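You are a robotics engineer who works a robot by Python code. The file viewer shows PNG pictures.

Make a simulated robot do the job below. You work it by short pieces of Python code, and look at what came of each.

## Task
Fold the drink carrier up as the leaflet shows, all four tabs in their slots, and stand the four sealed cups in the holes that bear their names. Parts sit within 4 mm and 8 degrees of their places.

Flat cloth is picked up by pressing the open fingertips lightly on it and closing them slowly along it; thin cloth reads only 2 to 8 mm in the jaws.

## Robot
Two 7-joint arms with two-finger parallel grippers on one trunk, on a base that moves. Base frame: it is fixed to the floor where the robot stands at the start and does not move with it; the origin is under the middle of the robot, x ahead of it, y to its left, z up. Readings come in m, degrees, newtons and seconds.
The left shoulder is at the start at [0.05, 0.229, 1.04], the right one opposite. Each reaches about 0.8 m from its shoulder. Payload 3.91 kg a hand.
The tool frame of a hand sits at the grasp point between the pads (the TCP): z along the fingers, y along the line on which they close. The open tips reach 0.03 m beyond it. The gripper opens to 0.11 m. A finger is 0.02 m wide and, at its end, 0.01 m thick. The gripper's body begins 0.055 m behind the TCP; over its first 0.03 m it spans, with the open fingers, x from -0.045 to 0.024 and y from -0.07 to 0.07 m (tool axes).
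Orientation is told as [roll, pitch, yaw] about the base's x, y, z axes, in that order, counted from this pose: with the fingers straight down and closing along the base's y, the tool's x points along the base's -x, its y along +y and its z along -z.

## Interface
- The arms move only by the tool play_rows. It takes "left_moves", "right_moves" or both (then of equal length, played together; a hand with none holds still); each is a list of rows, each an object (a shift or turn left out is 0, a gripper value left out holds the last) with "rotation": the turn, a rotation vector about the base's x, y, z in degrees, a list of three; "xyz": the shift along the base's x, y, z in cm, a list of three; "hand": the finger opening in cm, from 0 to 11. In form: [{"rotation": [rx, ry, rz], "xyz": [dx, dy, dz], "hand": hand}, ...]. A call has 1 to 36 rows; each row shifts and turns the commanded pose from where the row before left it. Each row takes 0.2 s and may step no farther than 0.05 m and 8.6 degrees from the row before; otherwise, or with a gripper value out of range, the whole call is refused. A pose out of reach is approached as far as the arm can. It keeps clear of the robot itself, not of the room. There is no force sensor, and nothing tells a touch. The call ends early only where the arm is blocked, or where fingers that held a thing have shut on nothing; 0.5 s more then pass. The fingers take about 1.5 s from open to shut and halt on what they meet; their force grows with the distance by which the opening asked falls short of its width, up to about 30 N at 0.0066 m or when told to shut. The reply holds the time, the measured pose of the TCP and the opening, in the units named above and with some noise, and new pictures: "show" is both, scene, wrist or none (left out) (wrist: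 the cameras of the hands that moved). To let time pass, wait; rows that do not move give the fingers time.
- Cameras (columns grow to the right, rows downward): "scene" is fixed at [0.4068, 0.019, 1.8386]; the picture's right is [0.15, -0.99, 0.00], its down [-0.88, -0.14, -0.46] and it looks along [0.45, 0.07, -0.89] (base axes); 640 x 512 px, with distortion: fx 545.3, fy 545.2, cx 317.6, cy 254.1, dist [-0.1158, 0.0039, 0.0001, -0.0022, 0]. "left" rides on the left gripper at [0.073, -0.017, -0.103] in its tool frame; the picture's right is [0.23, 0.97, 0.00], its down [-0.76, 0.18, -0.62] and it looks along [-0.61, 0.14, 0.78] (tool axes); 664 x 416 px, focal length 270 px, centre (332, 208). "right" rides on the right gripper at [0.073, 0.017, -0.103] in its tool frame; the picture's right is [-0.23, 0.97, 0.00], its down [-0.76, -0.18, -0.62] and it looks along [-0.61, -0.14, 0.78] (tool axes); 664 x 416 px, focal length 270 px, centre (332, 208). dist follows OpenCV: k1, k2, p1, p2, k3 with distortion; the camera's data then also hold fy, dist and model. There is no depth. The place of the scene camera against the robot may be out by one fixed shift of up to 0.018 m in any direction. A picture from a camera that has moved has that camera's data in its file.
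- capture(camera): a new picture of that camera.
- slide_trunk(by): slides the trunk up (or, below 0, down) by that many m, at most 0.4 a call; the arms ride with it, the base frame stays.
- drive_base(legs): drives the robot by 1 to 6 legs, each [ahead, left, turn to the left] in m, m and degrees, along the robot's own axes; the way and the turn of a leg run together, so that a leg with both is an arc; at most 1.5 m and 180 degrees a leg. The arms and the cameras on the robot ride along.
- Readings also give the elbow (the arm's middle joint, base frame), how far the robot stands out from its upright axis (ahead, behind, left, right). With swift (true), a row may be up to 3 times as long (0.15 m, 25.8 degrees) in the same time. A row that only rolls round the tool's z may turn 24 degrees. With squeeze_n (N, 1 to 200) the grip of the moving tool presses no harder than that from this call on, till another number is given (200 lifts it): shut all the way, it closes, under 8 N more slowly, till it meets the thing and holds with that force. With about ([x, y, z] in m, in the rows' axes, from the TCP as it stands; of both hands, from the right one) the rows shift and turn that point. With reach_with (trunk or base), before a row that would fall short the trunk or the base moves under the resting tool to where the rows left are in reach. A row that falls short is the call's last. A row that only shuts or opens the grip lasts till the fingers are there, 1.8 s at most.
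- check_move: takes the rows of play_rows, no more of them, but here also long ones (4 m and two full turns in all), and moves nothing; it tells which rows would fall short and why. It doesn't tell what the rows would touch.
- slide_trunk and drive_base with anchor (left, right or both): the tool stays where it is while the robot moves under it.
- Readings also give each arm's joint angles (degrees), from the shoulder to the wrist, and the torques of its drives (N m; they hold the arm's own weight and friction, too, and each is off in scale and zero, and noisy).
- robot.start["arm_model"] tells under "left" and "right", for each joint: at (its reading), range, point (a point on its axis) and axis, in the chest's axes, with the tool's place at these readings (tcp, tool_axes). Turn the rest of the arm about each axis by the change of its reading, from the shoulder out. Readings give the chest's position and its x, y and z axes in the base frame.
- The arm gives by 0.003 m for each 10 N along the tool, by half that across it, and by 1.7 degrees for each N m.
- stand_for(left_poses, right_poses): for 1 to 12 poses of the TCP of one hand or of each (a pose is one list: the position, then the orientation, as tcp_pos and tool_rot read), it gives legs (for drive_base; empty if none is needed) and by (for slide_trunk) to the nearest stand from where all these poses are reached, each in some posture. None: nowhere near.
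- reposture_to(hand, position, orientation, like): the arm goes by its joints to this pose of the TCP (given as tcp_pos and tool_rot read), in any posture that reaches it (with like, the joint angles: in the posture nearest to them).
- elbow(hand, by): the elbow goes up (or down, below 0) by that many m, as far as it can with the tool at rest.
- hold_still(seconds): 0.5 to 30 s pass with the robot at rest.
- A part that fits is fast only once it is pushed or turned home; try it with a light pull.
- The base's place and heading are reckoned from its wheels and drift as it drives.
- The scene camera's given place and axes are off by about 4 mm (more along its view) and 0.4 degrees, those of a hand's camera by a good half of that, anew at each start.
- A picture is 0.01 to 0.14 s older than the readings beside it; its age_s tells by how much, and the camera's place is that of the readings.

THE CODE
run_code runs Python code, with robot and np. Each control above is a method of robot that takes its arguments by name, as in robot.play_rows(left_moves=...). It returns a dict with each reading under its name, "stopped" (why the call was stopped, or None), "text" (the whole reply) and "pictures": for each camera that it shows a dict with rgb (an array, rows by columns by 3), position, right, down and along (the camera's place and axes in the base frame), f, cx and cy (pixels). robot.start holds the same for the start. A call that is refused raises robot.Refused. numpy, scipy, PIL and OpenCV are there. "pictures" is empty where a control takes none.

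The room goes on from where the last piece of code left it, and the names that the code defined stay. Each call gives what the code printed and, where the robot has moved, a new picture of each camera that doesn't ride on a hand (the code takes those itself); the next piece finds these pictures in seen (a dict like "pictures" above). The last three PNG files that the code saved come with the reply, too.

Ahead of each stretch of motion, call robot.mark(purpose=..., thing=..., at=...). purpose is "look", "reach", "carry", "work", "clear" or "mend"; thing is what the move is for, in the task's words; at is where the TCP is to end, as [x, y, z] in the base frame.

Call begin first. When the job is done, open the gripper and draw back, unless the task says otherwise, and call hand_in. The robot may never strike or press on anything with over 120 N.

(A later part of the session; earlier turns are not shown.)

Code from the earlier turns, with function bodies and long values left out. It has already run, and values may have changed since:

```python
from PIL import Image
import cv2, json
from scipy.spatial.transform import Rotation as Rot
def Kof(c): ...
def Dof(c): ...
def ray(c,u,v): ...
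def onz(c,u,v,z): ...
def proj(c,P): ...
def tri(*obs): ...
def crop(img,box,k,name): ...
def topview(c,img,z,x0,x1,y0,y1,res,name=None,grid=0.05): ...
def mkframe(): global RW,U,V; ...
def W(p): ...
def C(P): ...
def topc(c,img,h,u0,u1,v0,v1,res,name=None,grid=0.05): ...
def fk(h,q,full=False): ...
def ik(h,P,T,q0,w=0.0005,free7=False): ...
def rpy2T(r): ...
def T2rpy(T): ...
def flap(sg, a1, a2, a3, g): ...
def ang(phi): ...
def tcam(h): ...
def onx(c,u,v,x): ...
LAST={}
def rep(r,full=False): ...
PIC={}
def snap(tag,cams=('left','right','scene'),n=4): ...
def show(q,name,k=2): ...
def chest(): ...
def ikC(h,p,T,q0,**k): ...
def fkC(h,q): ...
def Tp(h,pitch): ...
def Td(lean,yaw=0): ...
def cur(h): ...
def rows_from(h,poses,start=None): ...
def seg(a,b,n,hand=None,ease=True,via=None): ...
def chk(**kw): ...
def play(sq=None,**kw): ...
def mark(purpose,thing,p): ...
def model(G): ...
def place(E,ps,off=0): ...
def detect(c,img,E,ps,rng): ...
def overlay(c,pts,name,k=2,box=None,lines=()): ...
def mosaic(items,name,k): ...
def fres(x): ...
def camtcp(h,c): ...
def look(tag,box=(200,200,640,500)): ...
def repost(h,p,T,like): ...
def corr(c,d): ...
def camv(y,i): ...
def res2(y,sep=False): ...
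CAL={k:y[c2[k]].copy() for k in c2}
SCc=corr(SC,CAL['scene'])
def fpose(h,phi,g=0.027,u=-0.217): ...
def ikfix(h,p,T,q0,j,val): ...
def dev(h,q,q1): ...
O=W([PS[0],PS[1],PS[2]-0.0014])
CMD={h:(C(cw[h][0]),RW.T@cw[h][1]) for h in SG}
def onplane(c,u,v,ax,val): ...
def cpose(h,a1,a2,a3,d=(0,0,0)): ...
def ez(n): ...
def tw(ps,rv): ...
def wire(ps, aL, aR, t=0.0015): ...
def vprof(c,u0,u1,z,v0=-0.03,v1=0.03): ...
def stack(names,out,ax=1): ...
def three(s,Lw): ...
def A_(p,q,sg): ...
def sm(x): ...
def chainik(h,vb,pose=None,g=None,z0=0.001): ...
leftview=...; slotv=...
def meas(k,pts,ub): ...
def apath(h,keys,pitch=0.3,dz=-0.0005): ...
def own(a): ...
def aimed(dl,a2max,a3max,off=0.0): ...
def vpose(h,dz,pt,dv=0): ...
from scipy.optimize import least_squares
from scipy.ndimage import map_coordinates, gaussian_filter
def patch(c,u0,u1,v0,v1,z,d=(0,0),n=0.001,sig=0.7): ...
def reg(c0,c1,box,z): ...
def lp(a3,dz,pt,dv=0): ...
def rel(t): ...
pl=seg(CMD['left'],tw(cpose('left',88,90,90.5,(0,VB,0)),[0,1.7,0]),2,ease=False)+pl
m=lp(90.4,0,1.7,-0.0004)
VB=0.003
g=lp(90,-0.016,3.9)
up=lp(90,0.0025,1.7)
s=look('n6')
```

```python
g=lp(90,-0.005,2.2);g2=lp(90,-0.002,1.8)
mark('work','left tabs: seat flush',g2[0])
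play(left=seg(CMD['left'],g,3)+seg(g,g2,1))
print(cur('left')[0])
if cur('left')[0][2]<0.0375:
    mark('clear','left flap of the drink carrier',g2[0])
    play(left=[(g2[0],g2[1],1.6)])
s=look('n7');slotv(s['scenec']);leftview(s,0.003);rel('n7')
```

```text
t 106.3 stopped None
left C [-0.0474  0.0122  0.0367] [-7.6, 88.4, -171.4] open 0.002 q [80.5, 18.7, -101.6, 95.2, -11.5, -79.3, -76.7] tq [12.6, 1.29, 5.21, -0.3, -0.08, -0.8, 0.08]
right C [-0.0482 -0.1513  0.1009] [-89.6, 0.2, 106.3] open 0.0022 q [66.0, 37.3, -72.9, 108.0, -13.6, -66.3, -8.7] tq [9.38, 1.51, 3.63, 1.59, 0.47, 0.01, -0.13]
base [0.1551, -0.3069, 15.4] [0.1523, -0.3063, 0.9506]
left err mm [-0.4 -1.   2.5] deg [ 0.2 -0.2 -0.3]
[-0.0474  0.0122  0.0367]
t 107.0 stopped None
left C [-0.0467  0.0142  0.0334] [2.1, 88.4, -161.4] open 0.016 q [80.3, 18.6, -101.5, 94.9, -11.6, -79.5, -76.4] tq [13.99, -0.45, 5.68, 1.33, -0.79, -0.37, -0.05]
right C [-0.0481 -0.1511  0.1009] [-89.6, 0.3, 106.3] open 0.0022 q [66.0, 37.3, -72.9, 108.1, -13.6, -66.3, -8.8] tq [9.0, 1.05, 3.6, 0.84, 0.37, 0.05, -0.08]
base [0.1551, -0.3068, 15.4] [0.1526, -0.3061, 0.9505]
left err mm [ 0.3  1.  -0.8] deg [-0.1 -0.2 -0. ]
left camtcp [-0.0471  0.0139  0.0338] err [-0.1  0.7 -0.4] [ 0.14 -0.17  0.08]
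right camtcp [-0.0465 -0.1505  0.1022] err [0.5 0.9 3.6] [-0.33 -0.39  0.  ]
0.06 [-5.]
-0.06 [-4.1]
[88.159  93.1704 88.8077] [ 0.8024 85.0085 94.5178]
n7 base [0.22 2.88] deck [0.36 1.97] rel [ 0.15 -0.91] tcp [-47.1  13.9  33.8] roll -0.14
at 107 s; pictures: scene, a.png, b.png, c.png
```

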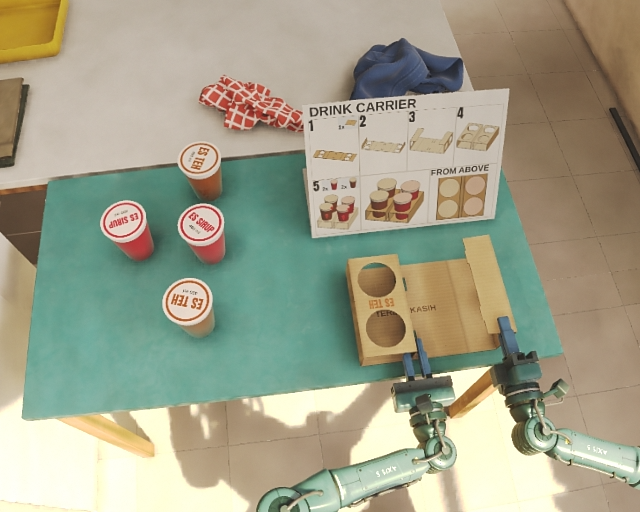

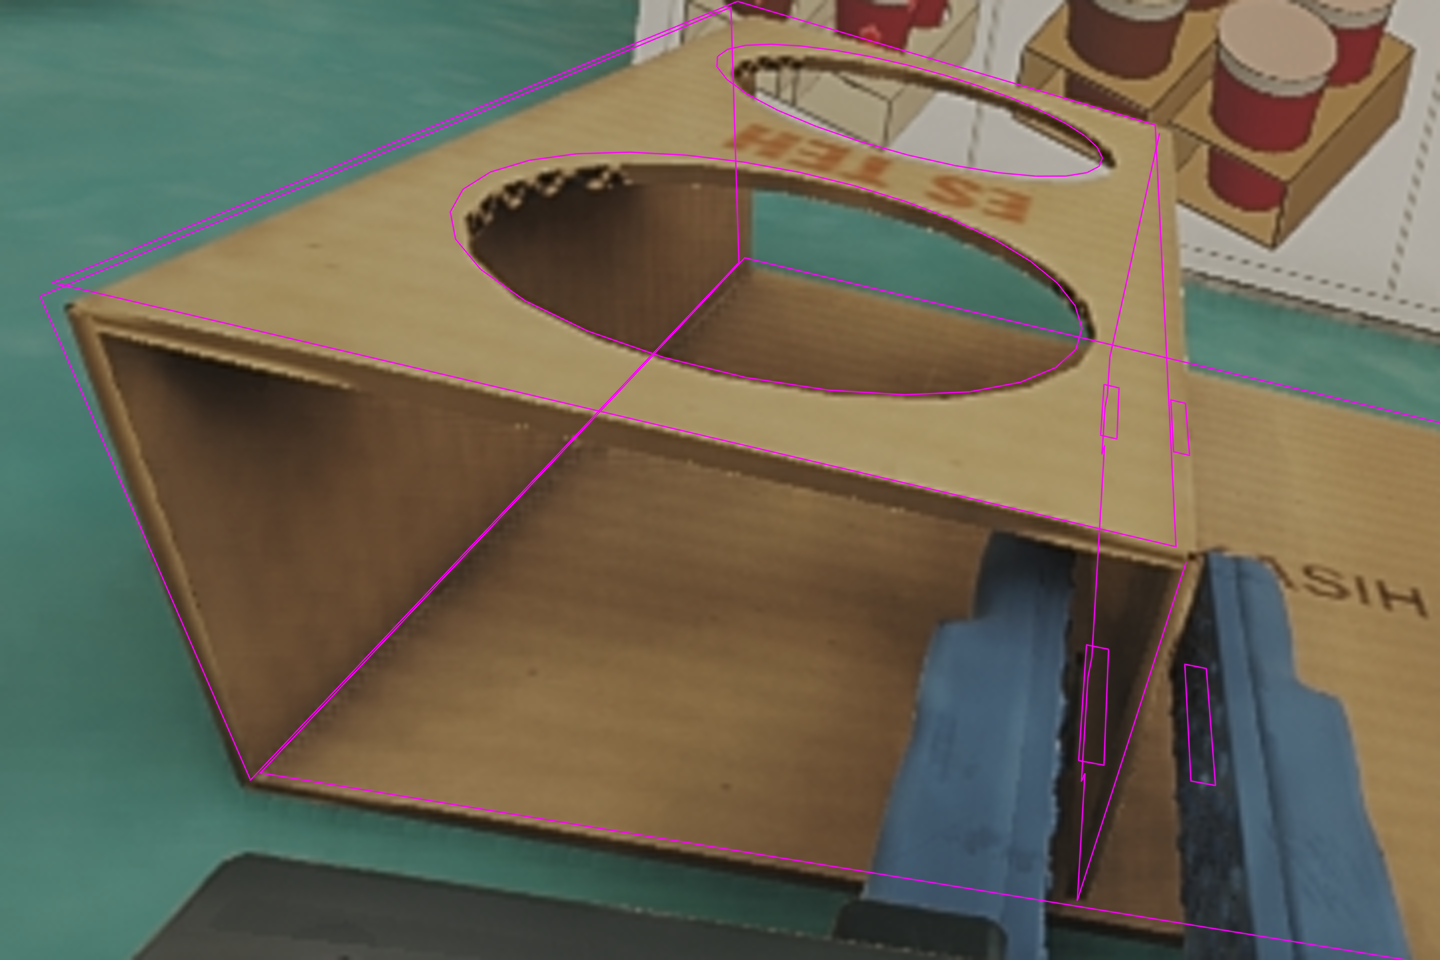

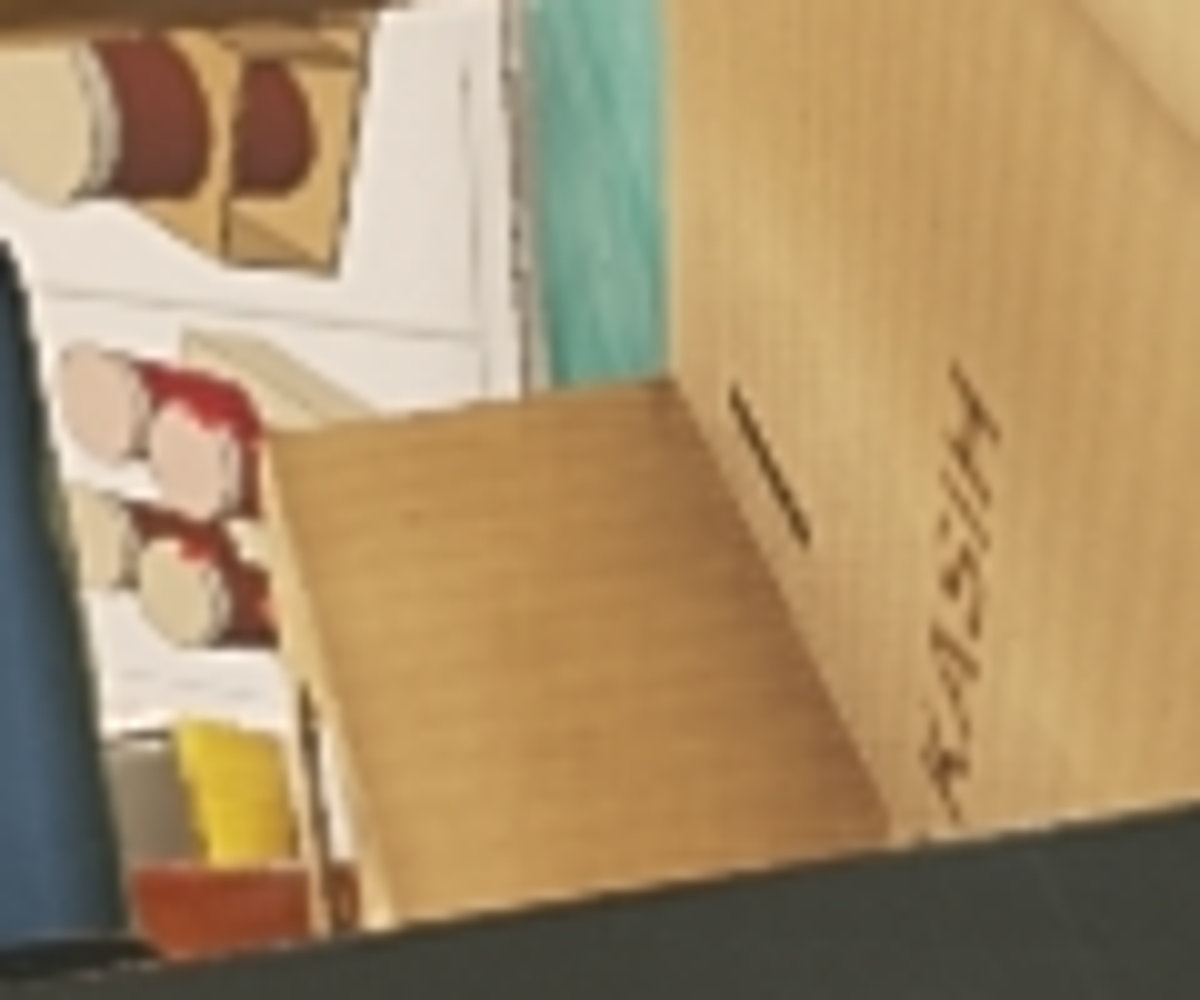

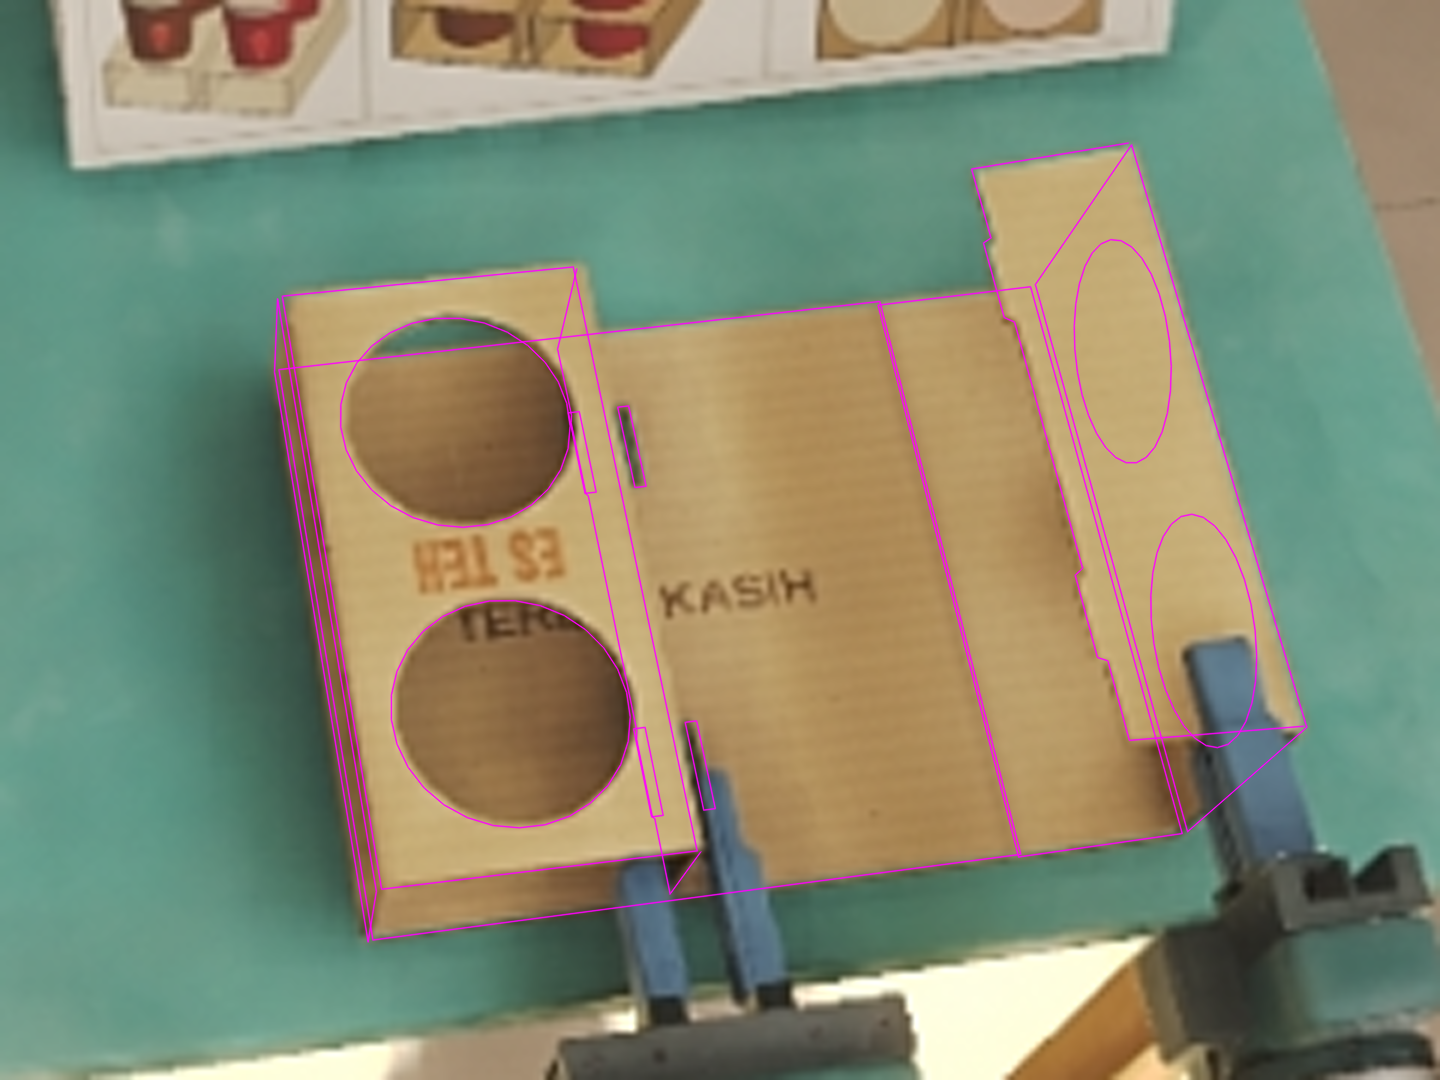

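```python
print(robot.start['arm_model']['left'])
print(C(SCc['position']), CAL)
```

```text
{'at': [110.07, 50.33, -67.77, 123.31, -56.33, 112.32, -97.45], 'range': [[-66.0, 170.0], [-23.0, 147.0], [-147.0, 147.0], [2.0, 144.0], [-164.0, 164.0], [-115.0, 115.0], [-172.0, 172.0]], 'point': [[0.05, 0.1646, 0.0], [0.05, 0.229, 0.0], [0.1058, 0.3006, 0.0204], [0.2467, 0.4558, 0.0799], [0.2743, 0.3742, 0.1267], [0.2991, 0.1872, 0.2045], [0.2991, 0.1871, 0.1495]], 'axis': [[0.0, -1.0, 0.0], [-0.3431, 0.0, 0.9393], [-0.5997, -0.7697, -0.2191], [0.5911, -0.2415, -0.7696], [-0.1215, 0.9166, -0.381], [0.9913, 0.1314, -0.0001], [-0.0001, 0.0013, 1.0]], 'slides': [False, False, False, False, False, False, False], 'tcp': [0.2991, 0.1869, 0.0145], 'tool_axes': [[-1.0, -0.0017, -0.0001], [-0.0017, 1.0, -0.0013], [0.0001, -0.0013, -1.0]]}
[-0.3327  0.2426  1.0525] {'left': array([ 0.0001, -0.0029,  0.0034, -0.0028, -0.0001,  0.0007,  0.0038,  0.0022, -0.0023,  0.0024]), 'right': array([ 0.0004, -0.0005,  0.0005, -0.002 ,  0.0025, -0.0039, -0.0049,  0.0068,  0.003 ,  0.0003]), 'scene': array([-0.0104,  0.0113,  0.    ,  0.0057,  0.002 , -0.0059])}
at 107 s; pictures: none, as the robot has not moved
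```

```python
SA=np.mean([PIC[t]['scene']['rgb'] for t in ['n0','n1','n2','n3','n4','n5','n6','n7']],0)
crop(SA,(85,130,245,350),6,'a.png')
ims=[]
for t in ['p%d'%i for i in range(1,17)]:
    s=PIC[t]
    im=cv2.resize(np.clip(s['left']['rgb'],0,255).astype(np.uint8),(415,260)) if 'left' in s else np.zeros((260,415,3),np.uint8)
    cv2.putText(im,t,(5,25),0,0.9,(255,255,255),2);ims.append(im)
Image.fromarray(np.concatenate([np.concatenate(ims[i*4:i*4+4],1) for i in range(4)],0)).save('b.png')
print(robot.start['pictures'].keys())
show(robot.start['pictures']['left'],'c.png')
```

```text
dict_keys(['scene', 'right', 'left'])
at 107 s; pictures: a.png, b.png, c.png
```

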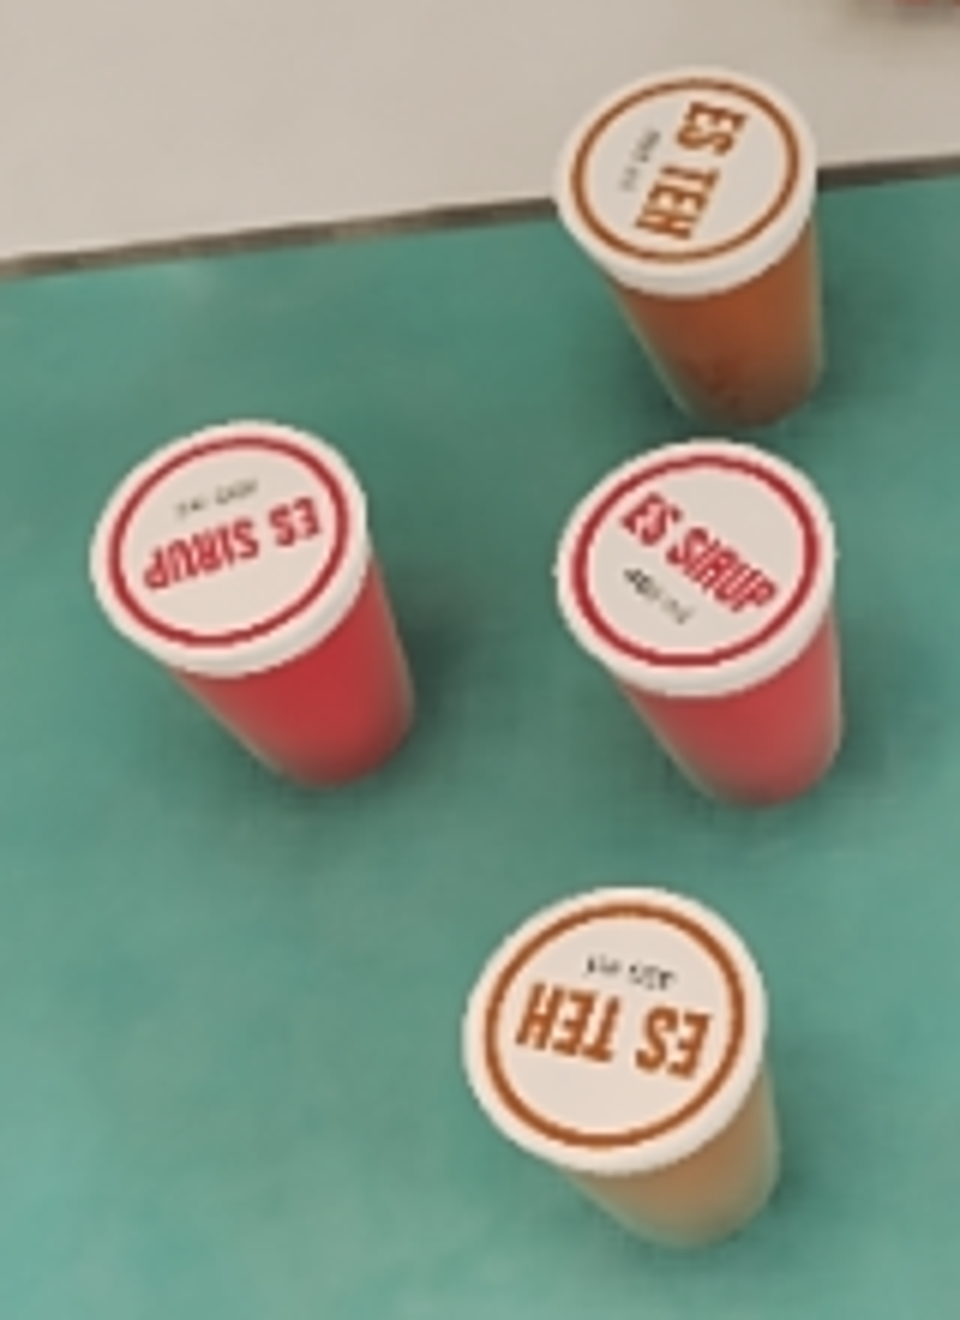

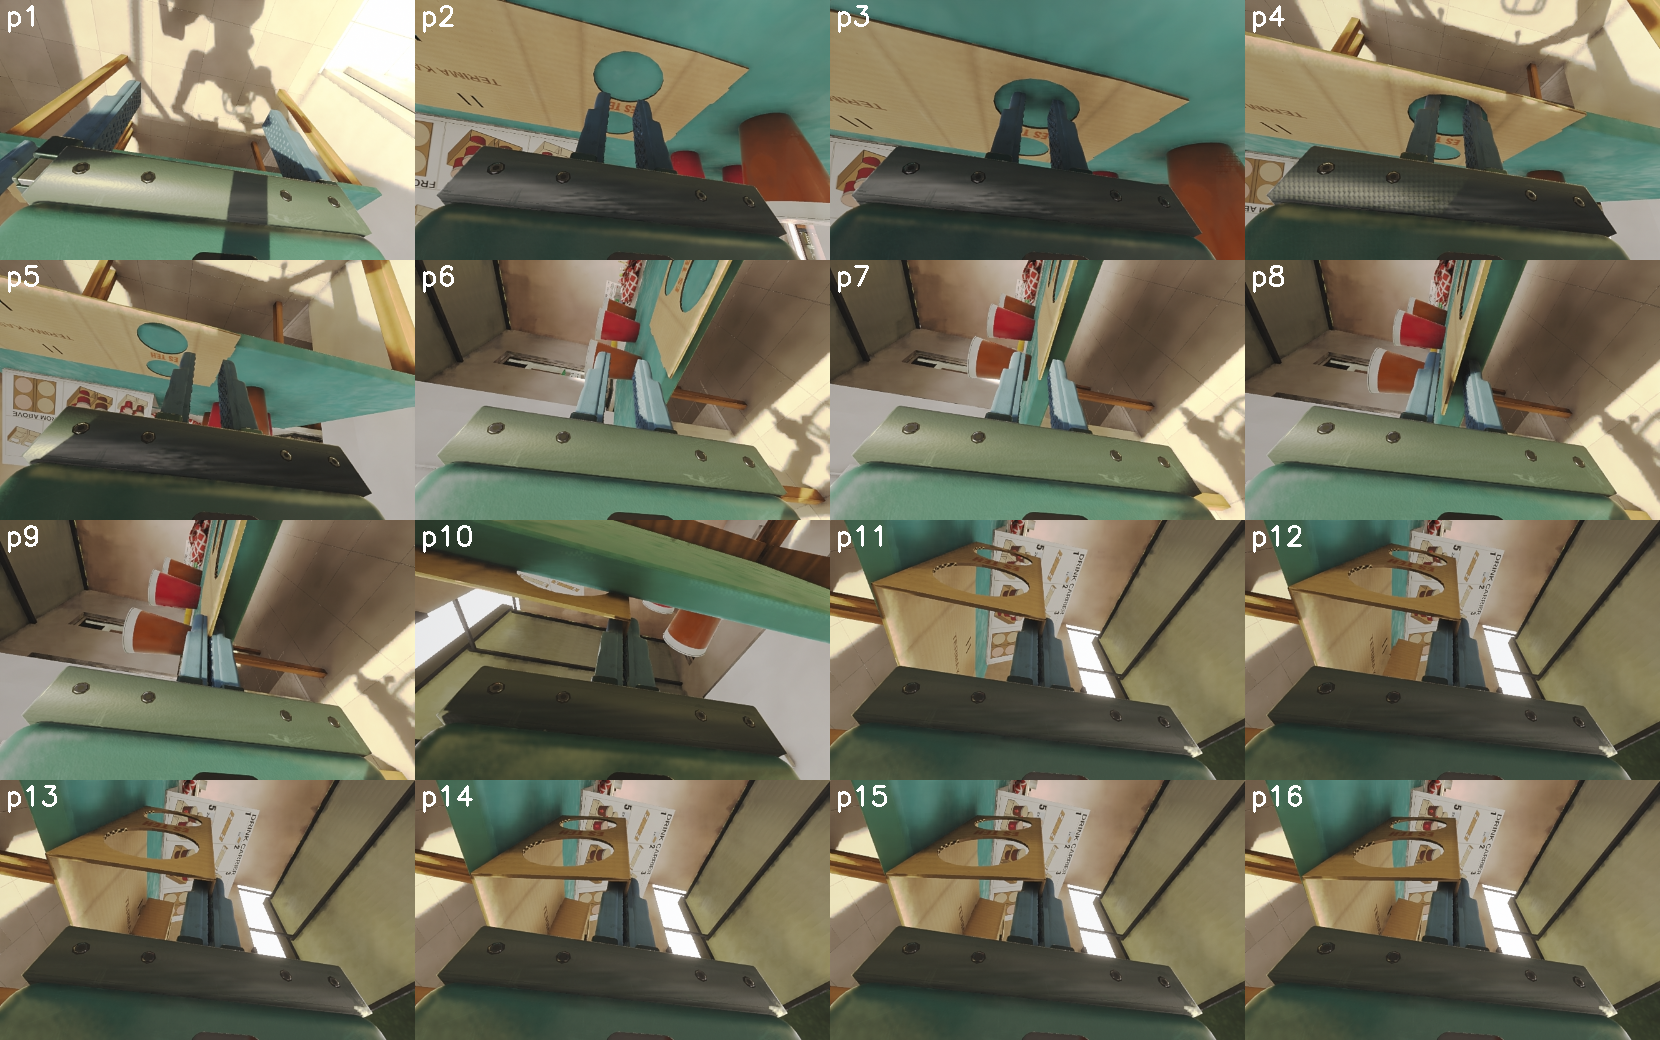

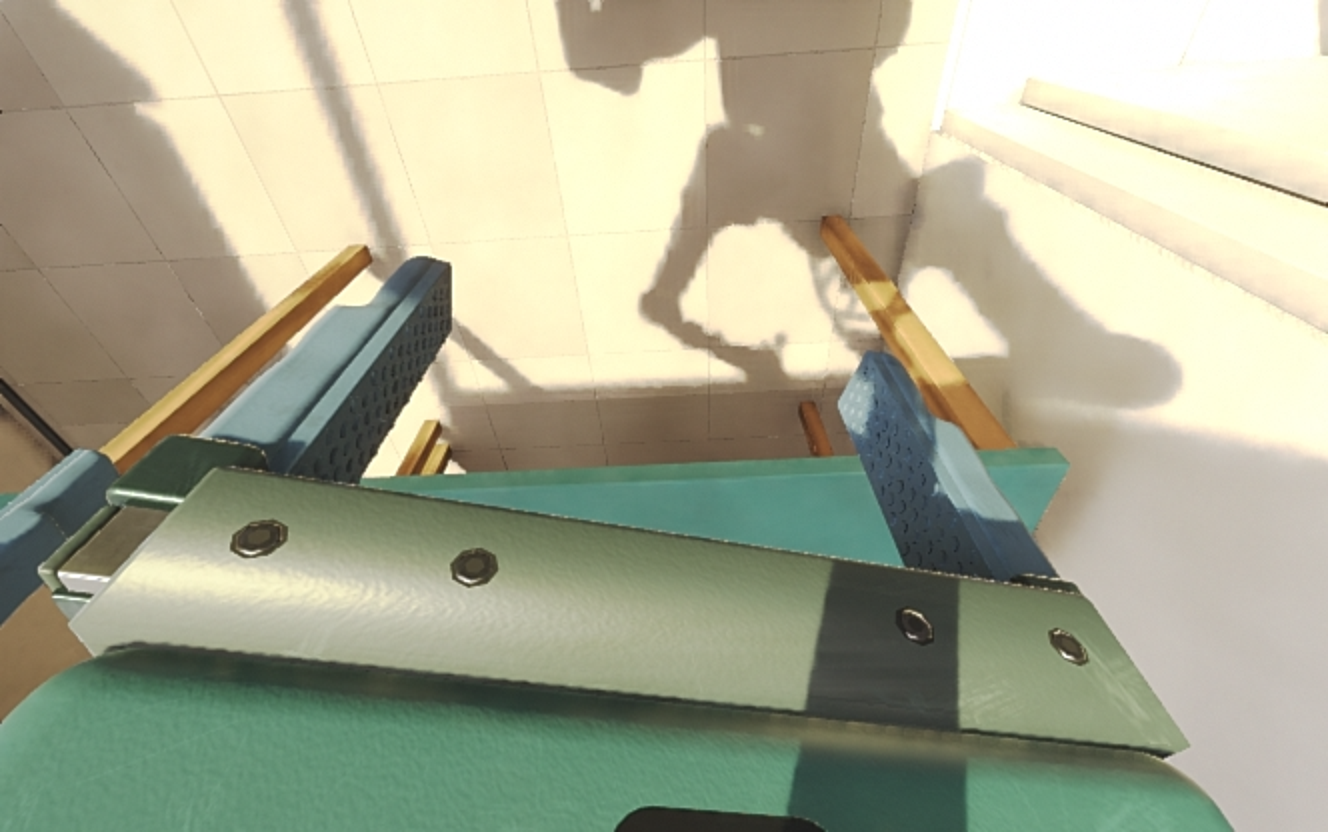

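```python
sc=dict(PIC['n7']['scenec'],rgb=SA);sc.pop('_g',None)
cpx={'T1':(615,1025),'S1':(697,560),'S2':(230,542),'T2':(686,172)}
def ring(c,p0,H,r0=0.039,w=0.005,ch=2,sel=None):
    p=np.array(p0[:2],float);r=r0
    for it in range(3):
        pts=[]
        for a in np.radians(np.arange(0,360,6)):
            rr=np.arange(r-w*0.7,r+w,0.0001);P=np.c_[p[0]+rr*np.cos(a),p[1]+rr*np.sin(a),np.full(len(rr),H)];q=proj(c,W(P))
            x=map_coordinates(c['rgb'][...,ch].astype(float),[q[:,1],q[:,0]],order=3);i=np.argmin(x)
            if 2<i<len(rr)-3: pts.append(P[i,:2])
        pts=np.array(pts);o=least_squares(lambda x:np.linalg.norm(pts-x[:2],axis=1)-x[2],[*p,r],loss='soft_l1',f_scale=0.0004);p=o.x[:2];r=o.x[2]
    return p,r,np.std(o.fun),len(pts)
def cupsat(H):
    out={}
    for k,(x,y) in cpx.items():
        p0=C(onz(sc,85+x/6-0.5,130+y/6-0.5,O[2]+H));p,r,e,n=ring(sc,p0,H);out[k]=p;print(H,k,p.round(4),round(r,4),round(e,5),n)
    return out
def circ(p,r,z,n=48): 
    a=np.linspace(0,2*np.pi,n);return W(np.c_[p[0]+r*np.cos(a),p[1]+r*np.sin(a),np.full(n,z)])
def cupwire(p,H,z0=-0.0015,R=0.0455,rb=0.029,r2=0.043,h2=0.012): return [circ(p,R,H),circ(p,r2,H-h2),circ(p,rb,z0)]
H=0.12;CU=cupsat(H)
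Lw=sum([cupwire(p,H) for p in CU.values()],[])
overlay(sc,[],'a.png',6,(85,130,245,350),Lw)
overlay(corr(PIC['p9']['left'],CAL['left']),[],'b.png',7,(180,50,350,230),Lw)
overlay(corr(PIC['p6']['left'],CAL['left']),[],'c.png',8,(260,50,380,200),Lw)
```

```text
0.12 T1 [0.085  0.4303] 0.0387 0.00014 60
0.12 S1 [0.2498 0.4008] 0.0387 0.00022 60
0.12 S2 [0.278  0.5584] 0.0388 0.00018 60
0.12 T2 [0.4137 0.4007] 0.0388 0.00014 60
at 107 s; pictures: a.png, b.png, c.png
```

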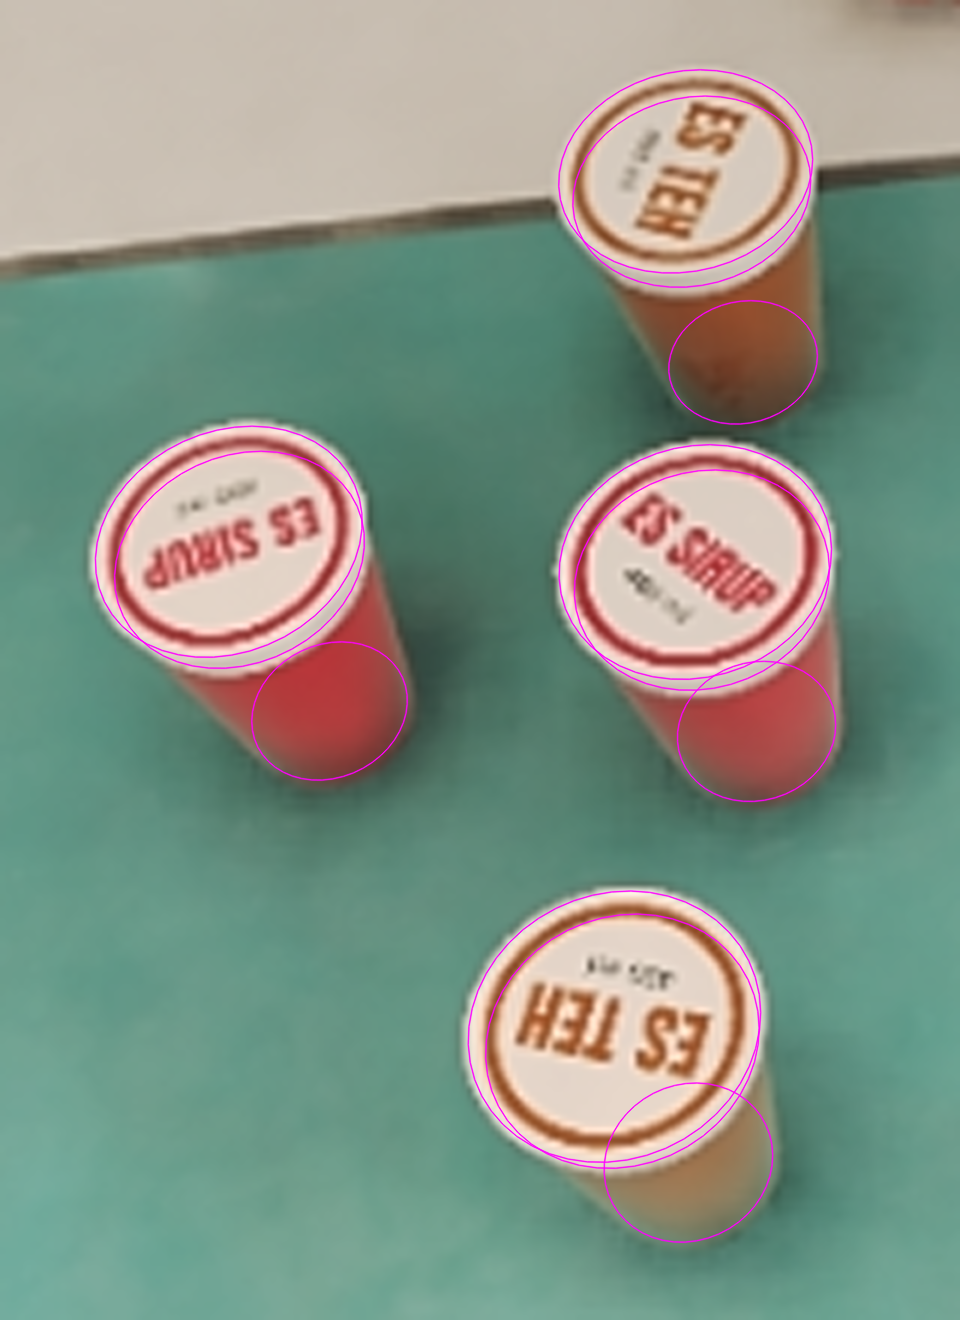

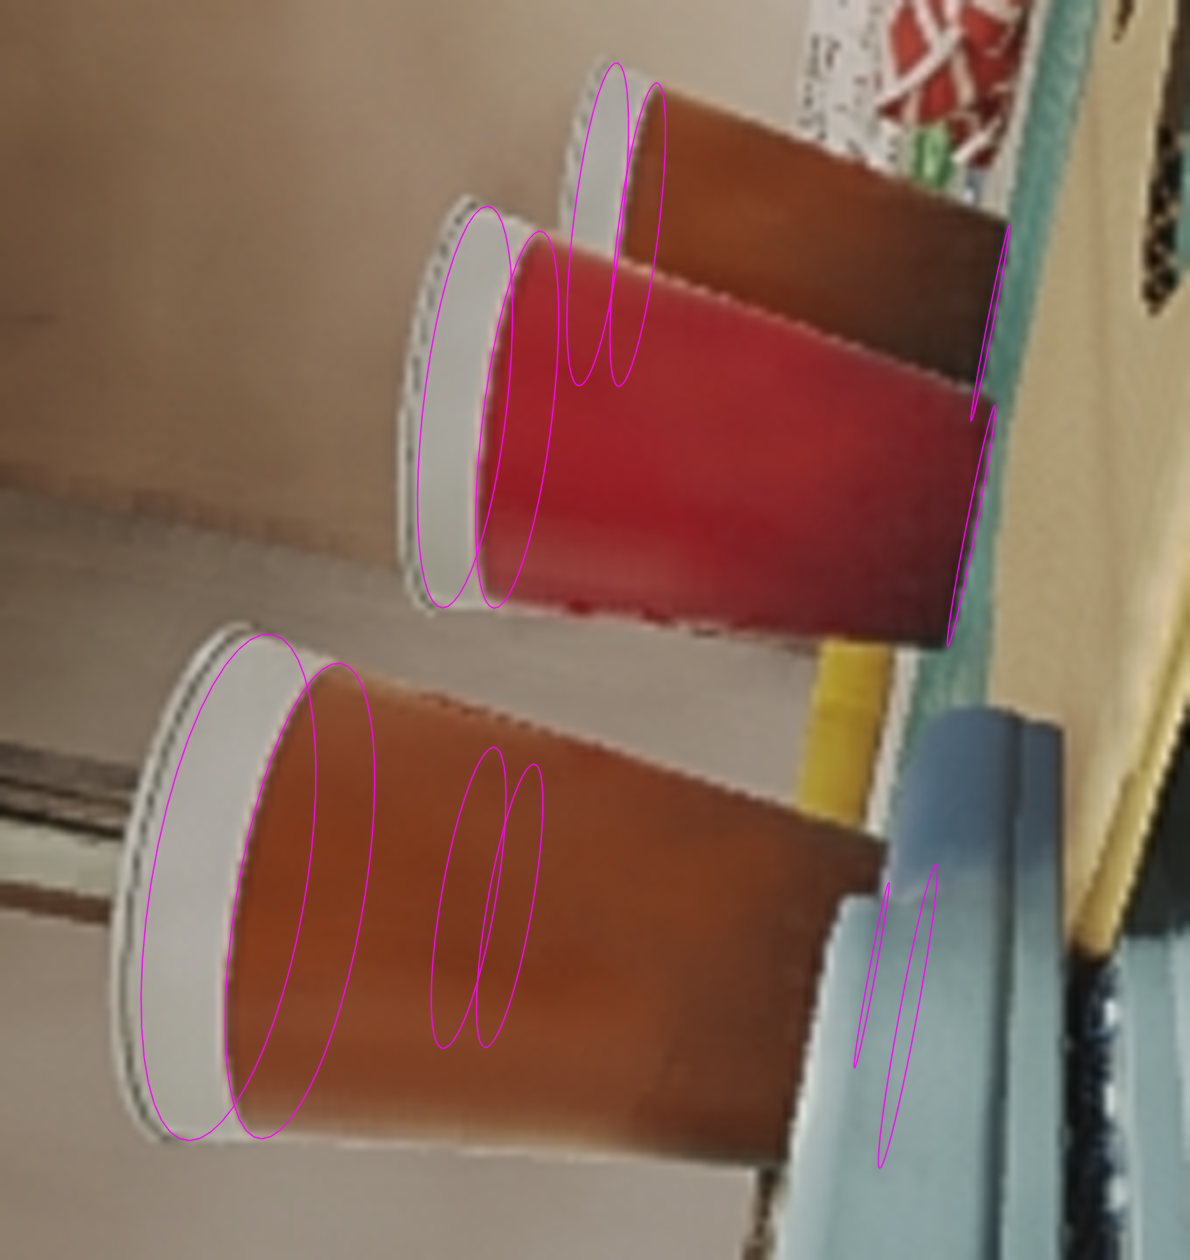

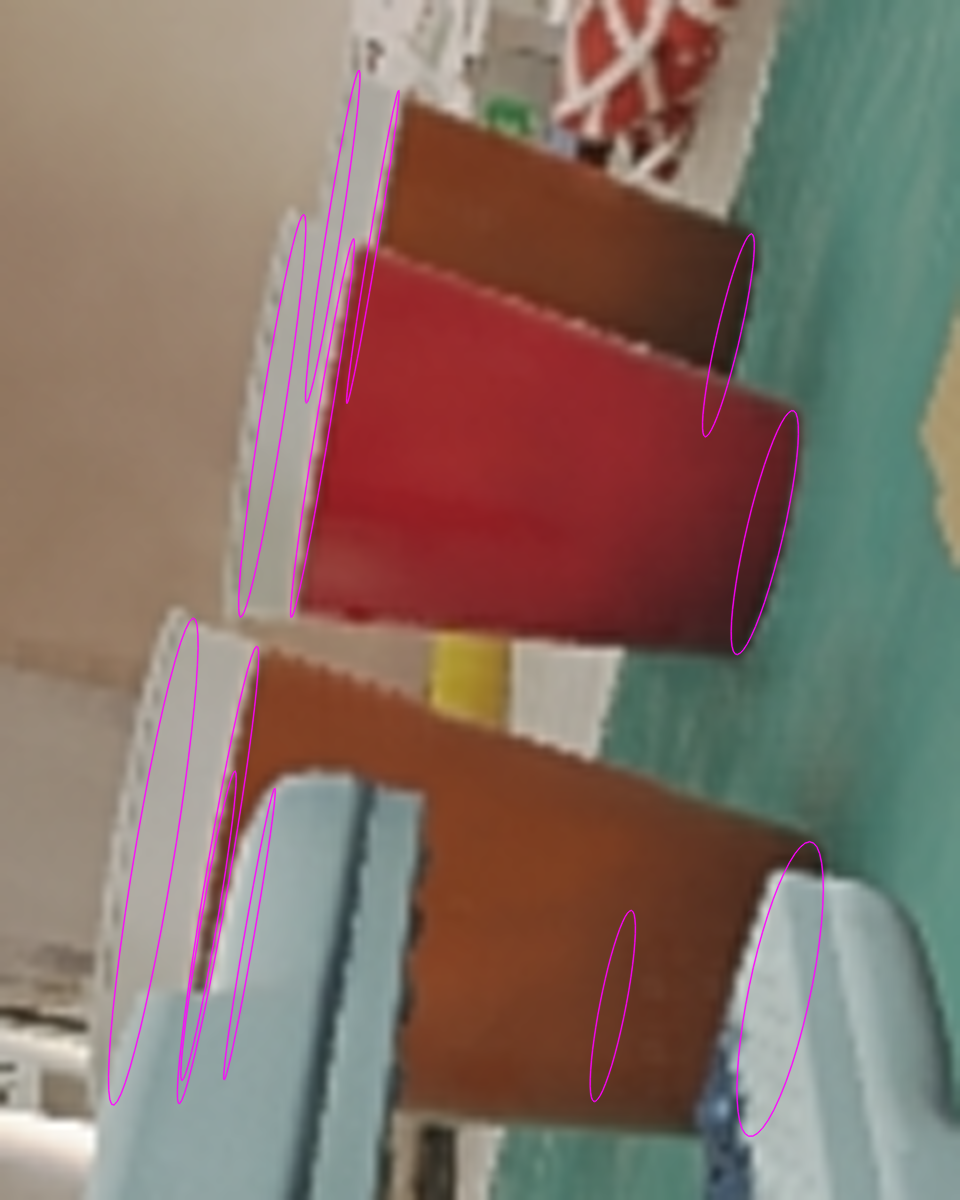

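```python
H=0.1235;CU=cupsat(H)
def Tq(p,y=0):
    return Rot.from_euler('yz',[p,y],degrees=True).as_matrix()@np.array([[0,0,1.],[0,-1,0],[1,0,0]])
from scipy.interpolate import PchipInterpolator, CubicSpline
from scipy.spatial.transform import Slerp
def spline(start,keys,hands={}):
    # keys: (pos,T,nrows) ; smooth monotone interpolation, easing at both ends
    t=np.r_[0,np.cumsum([k[2] for k in keys])];P=np.array([start[0]]+[k[0] for k in keys],float)
    RV=np.array([[0,0,0]]+[Rot.from_matrix(k[1]@start[1].T).as_rotvec() for k in keys]);Y=np.c_[P,RV]
    f=PchipInterpolator(np.r_[-1,t,t[-1]+1],np.r_[Y[:1],Y,Y[-1:]]);out=[]
    for i in range(1,t[-1]+1):
        y=f(i);out.append((y[:3],Rot.from_rotvec(y[3:]).as_matrix()@start[1],hands.get(i)))
    return out
def track(h,pl,q=None,pr=3):
    q=np.array(LAST[h+'_joint angles']) if q is None else q
    for i,ps in enumerate(pl):
        q,e=ikC(h,ps[0],ps[1],q)
        if i%pr==pr-1 or i==len(pl)-1 or e>0.01: print(i,np.round(ps[0],3),q.round(0),round(e,3),'elbow',fkC(h,q)[2][3].round(2),'wrist',fkC(h,q)[2][5].round(2))
    return q
PIN=np.array([0.047,0.101,0.080]);TP=Tq(45,-15)
plL=spline(CMD['left'],[([-0.085,0.0135,0.037],Tq(2),3),([-0.085,0.05,0.095],Tq(20,-5),4),([0.025,0.097,0.112],Tq(43,-14),5),(PIN+[0,0,0.012],TP,3),(PIN,TP,4)],{5:0})
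track('left',plL);chk(left=plL)
for dl in (2,3,4): 
    a=aimed(dl,95,103);print(dl,np.round(a,2),own(a))
print(np.round(aimed(20,95,103),2))
```

```text
0.1235 T1 [0.0834 0.4296] 0.0386 0.00013 60
0.1235 S1 [0.2476 0.4002] 0.0386 0.00022 60
0.1235 S2 [0.2757 0.5572] 0.0386 0.00018 60
0.1235 T2 [0.4109 0.4001] 0.0386 0.00014 60
2 [-0.085  0.014  0.037] [  80.   20. -102.  103.  -12.  -86.  -78.] 0.0 elbow [-0.31  0.3   0.11] wrist [-0.27  0.01  0.04]
5 [-0.085  0.039  0.083] [ 83.  29. -90. 111.   8. -80. -92.] 0.0 elbow [-0.32  0.35  0.14] wrist [-0.27  0.05  0.13]
8 [-0.051  0.072  0.105] [  84.   33.  -77.  102.   35.  -72. -116.] 0.0 elbow [-0.33  0.37  0.15] wrist [-0.21  0.1   0.2 ]
11 [0.025 0.097 0.112] [  85.   25.  -67.   75.   54.  -69. -146.] 0.0 elbow [-0.32  0.33  0.15] wrist [-0.11  0.13  0.24]
14 [0.047 0.101 0.092] [  84.   22.  -66.   66.   55.  -66. -152.] 0.0 elbow [-0.31  0.31  0.14] wrist [-0.08  0.14  0.23]
17 [0.047 0.101 0.081] [  83.   22.  -67.   67.   55.  -65. -152.] 0.0 elbow [-0.31  0.31  0.14] wrist [-0.08  0.14  0.22]
18 [0.047 0.101 0.08 ] [  82.   22.  -67.   67.   55.  -65. -152.] 0.0 elbow [-0.31  0.31  0.14] wrist [-0.08  0.14  0.21]
every row is in reach
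2 [87.94 90.02 90.04] -2.2920225090477555e-17
3 [86.86 90.04 90.1 ] -3.028519497715399e-18
4 [85.76 90.07 90.18] -2.2624017791102427e-17
[64.19 91.61 94.19]
at 107 s; pictures: scene
```

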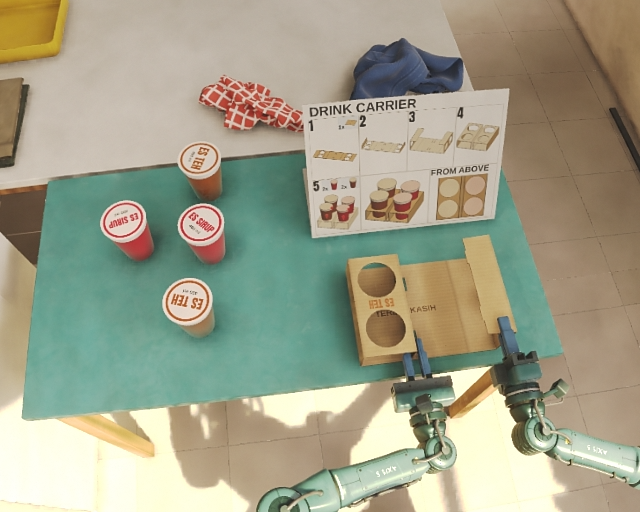

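```python
PIN=np.array([0.045,0.101,0.0795]);TP=Tq(38,-15)
plL=spline(CMD['left'],[([-0.087,0.0130,0.036],Tq(2),3),([-0.085,0.05,0.095],Tq(18,-5),4),([0.022,0.097,0.110],Tq(36,-14),5),(PIN+[0,0,0.012],TP,3),(PIN,TP,4)],{5:0})
mark('reach','left deck of the drink carrier, to hold it still',PIN)
play(left=plL)
s=look('n8');slotv(s['scenec']);rel('n8')
```

```text
t 110.9 stopped None
left C [0.0453 0.1001 0.0861] [0.0, 52.6, -178.6] open 0.0002 q [94.1, 28.1, -90.7, 73.6, 60.0, -49.2, -136.5] tq [10.56, 0.43, 3.38, 0.14, 0.11, -0.32, 0.02]
right C [-0.0482 -0.1513  0.1009] [-89.6, 0.2, 106.3] open 0.0022 q [66.1, 37.3, -72.9, 108.0, -13.6, -66.3, -8.8] tq [9.07, 0.75, 3.92, 1.19, 0.26, 0.09, -0.08]
base [0.1551, -0.3068, 15.4] [0.1522, -0.3063, 0.9502]
left err mm [ 0.3 -0.9  6.6] deg [-0.2 -0.6  0.1]
left camtcp [0.0456 0.0998 0.0852] err [ 0.6 -1.2  5.7] [-0.11 -0.61 -0.11]
right camtcp [-0.0466 -0.1507  0.1022] err [0.4 0.7 3.6] [-0.3  -0.38  0.  ]
0.06 [-5.]
-0.06 [-4.2]
n8 base [0.22 2.89] deck [0.31 2.41] rel [ 0.09 -0.48] tcp [45.6 99.8 85.2] roll -11.31
at 111 s; pictures: scene, a.png, b.png, c.png
```

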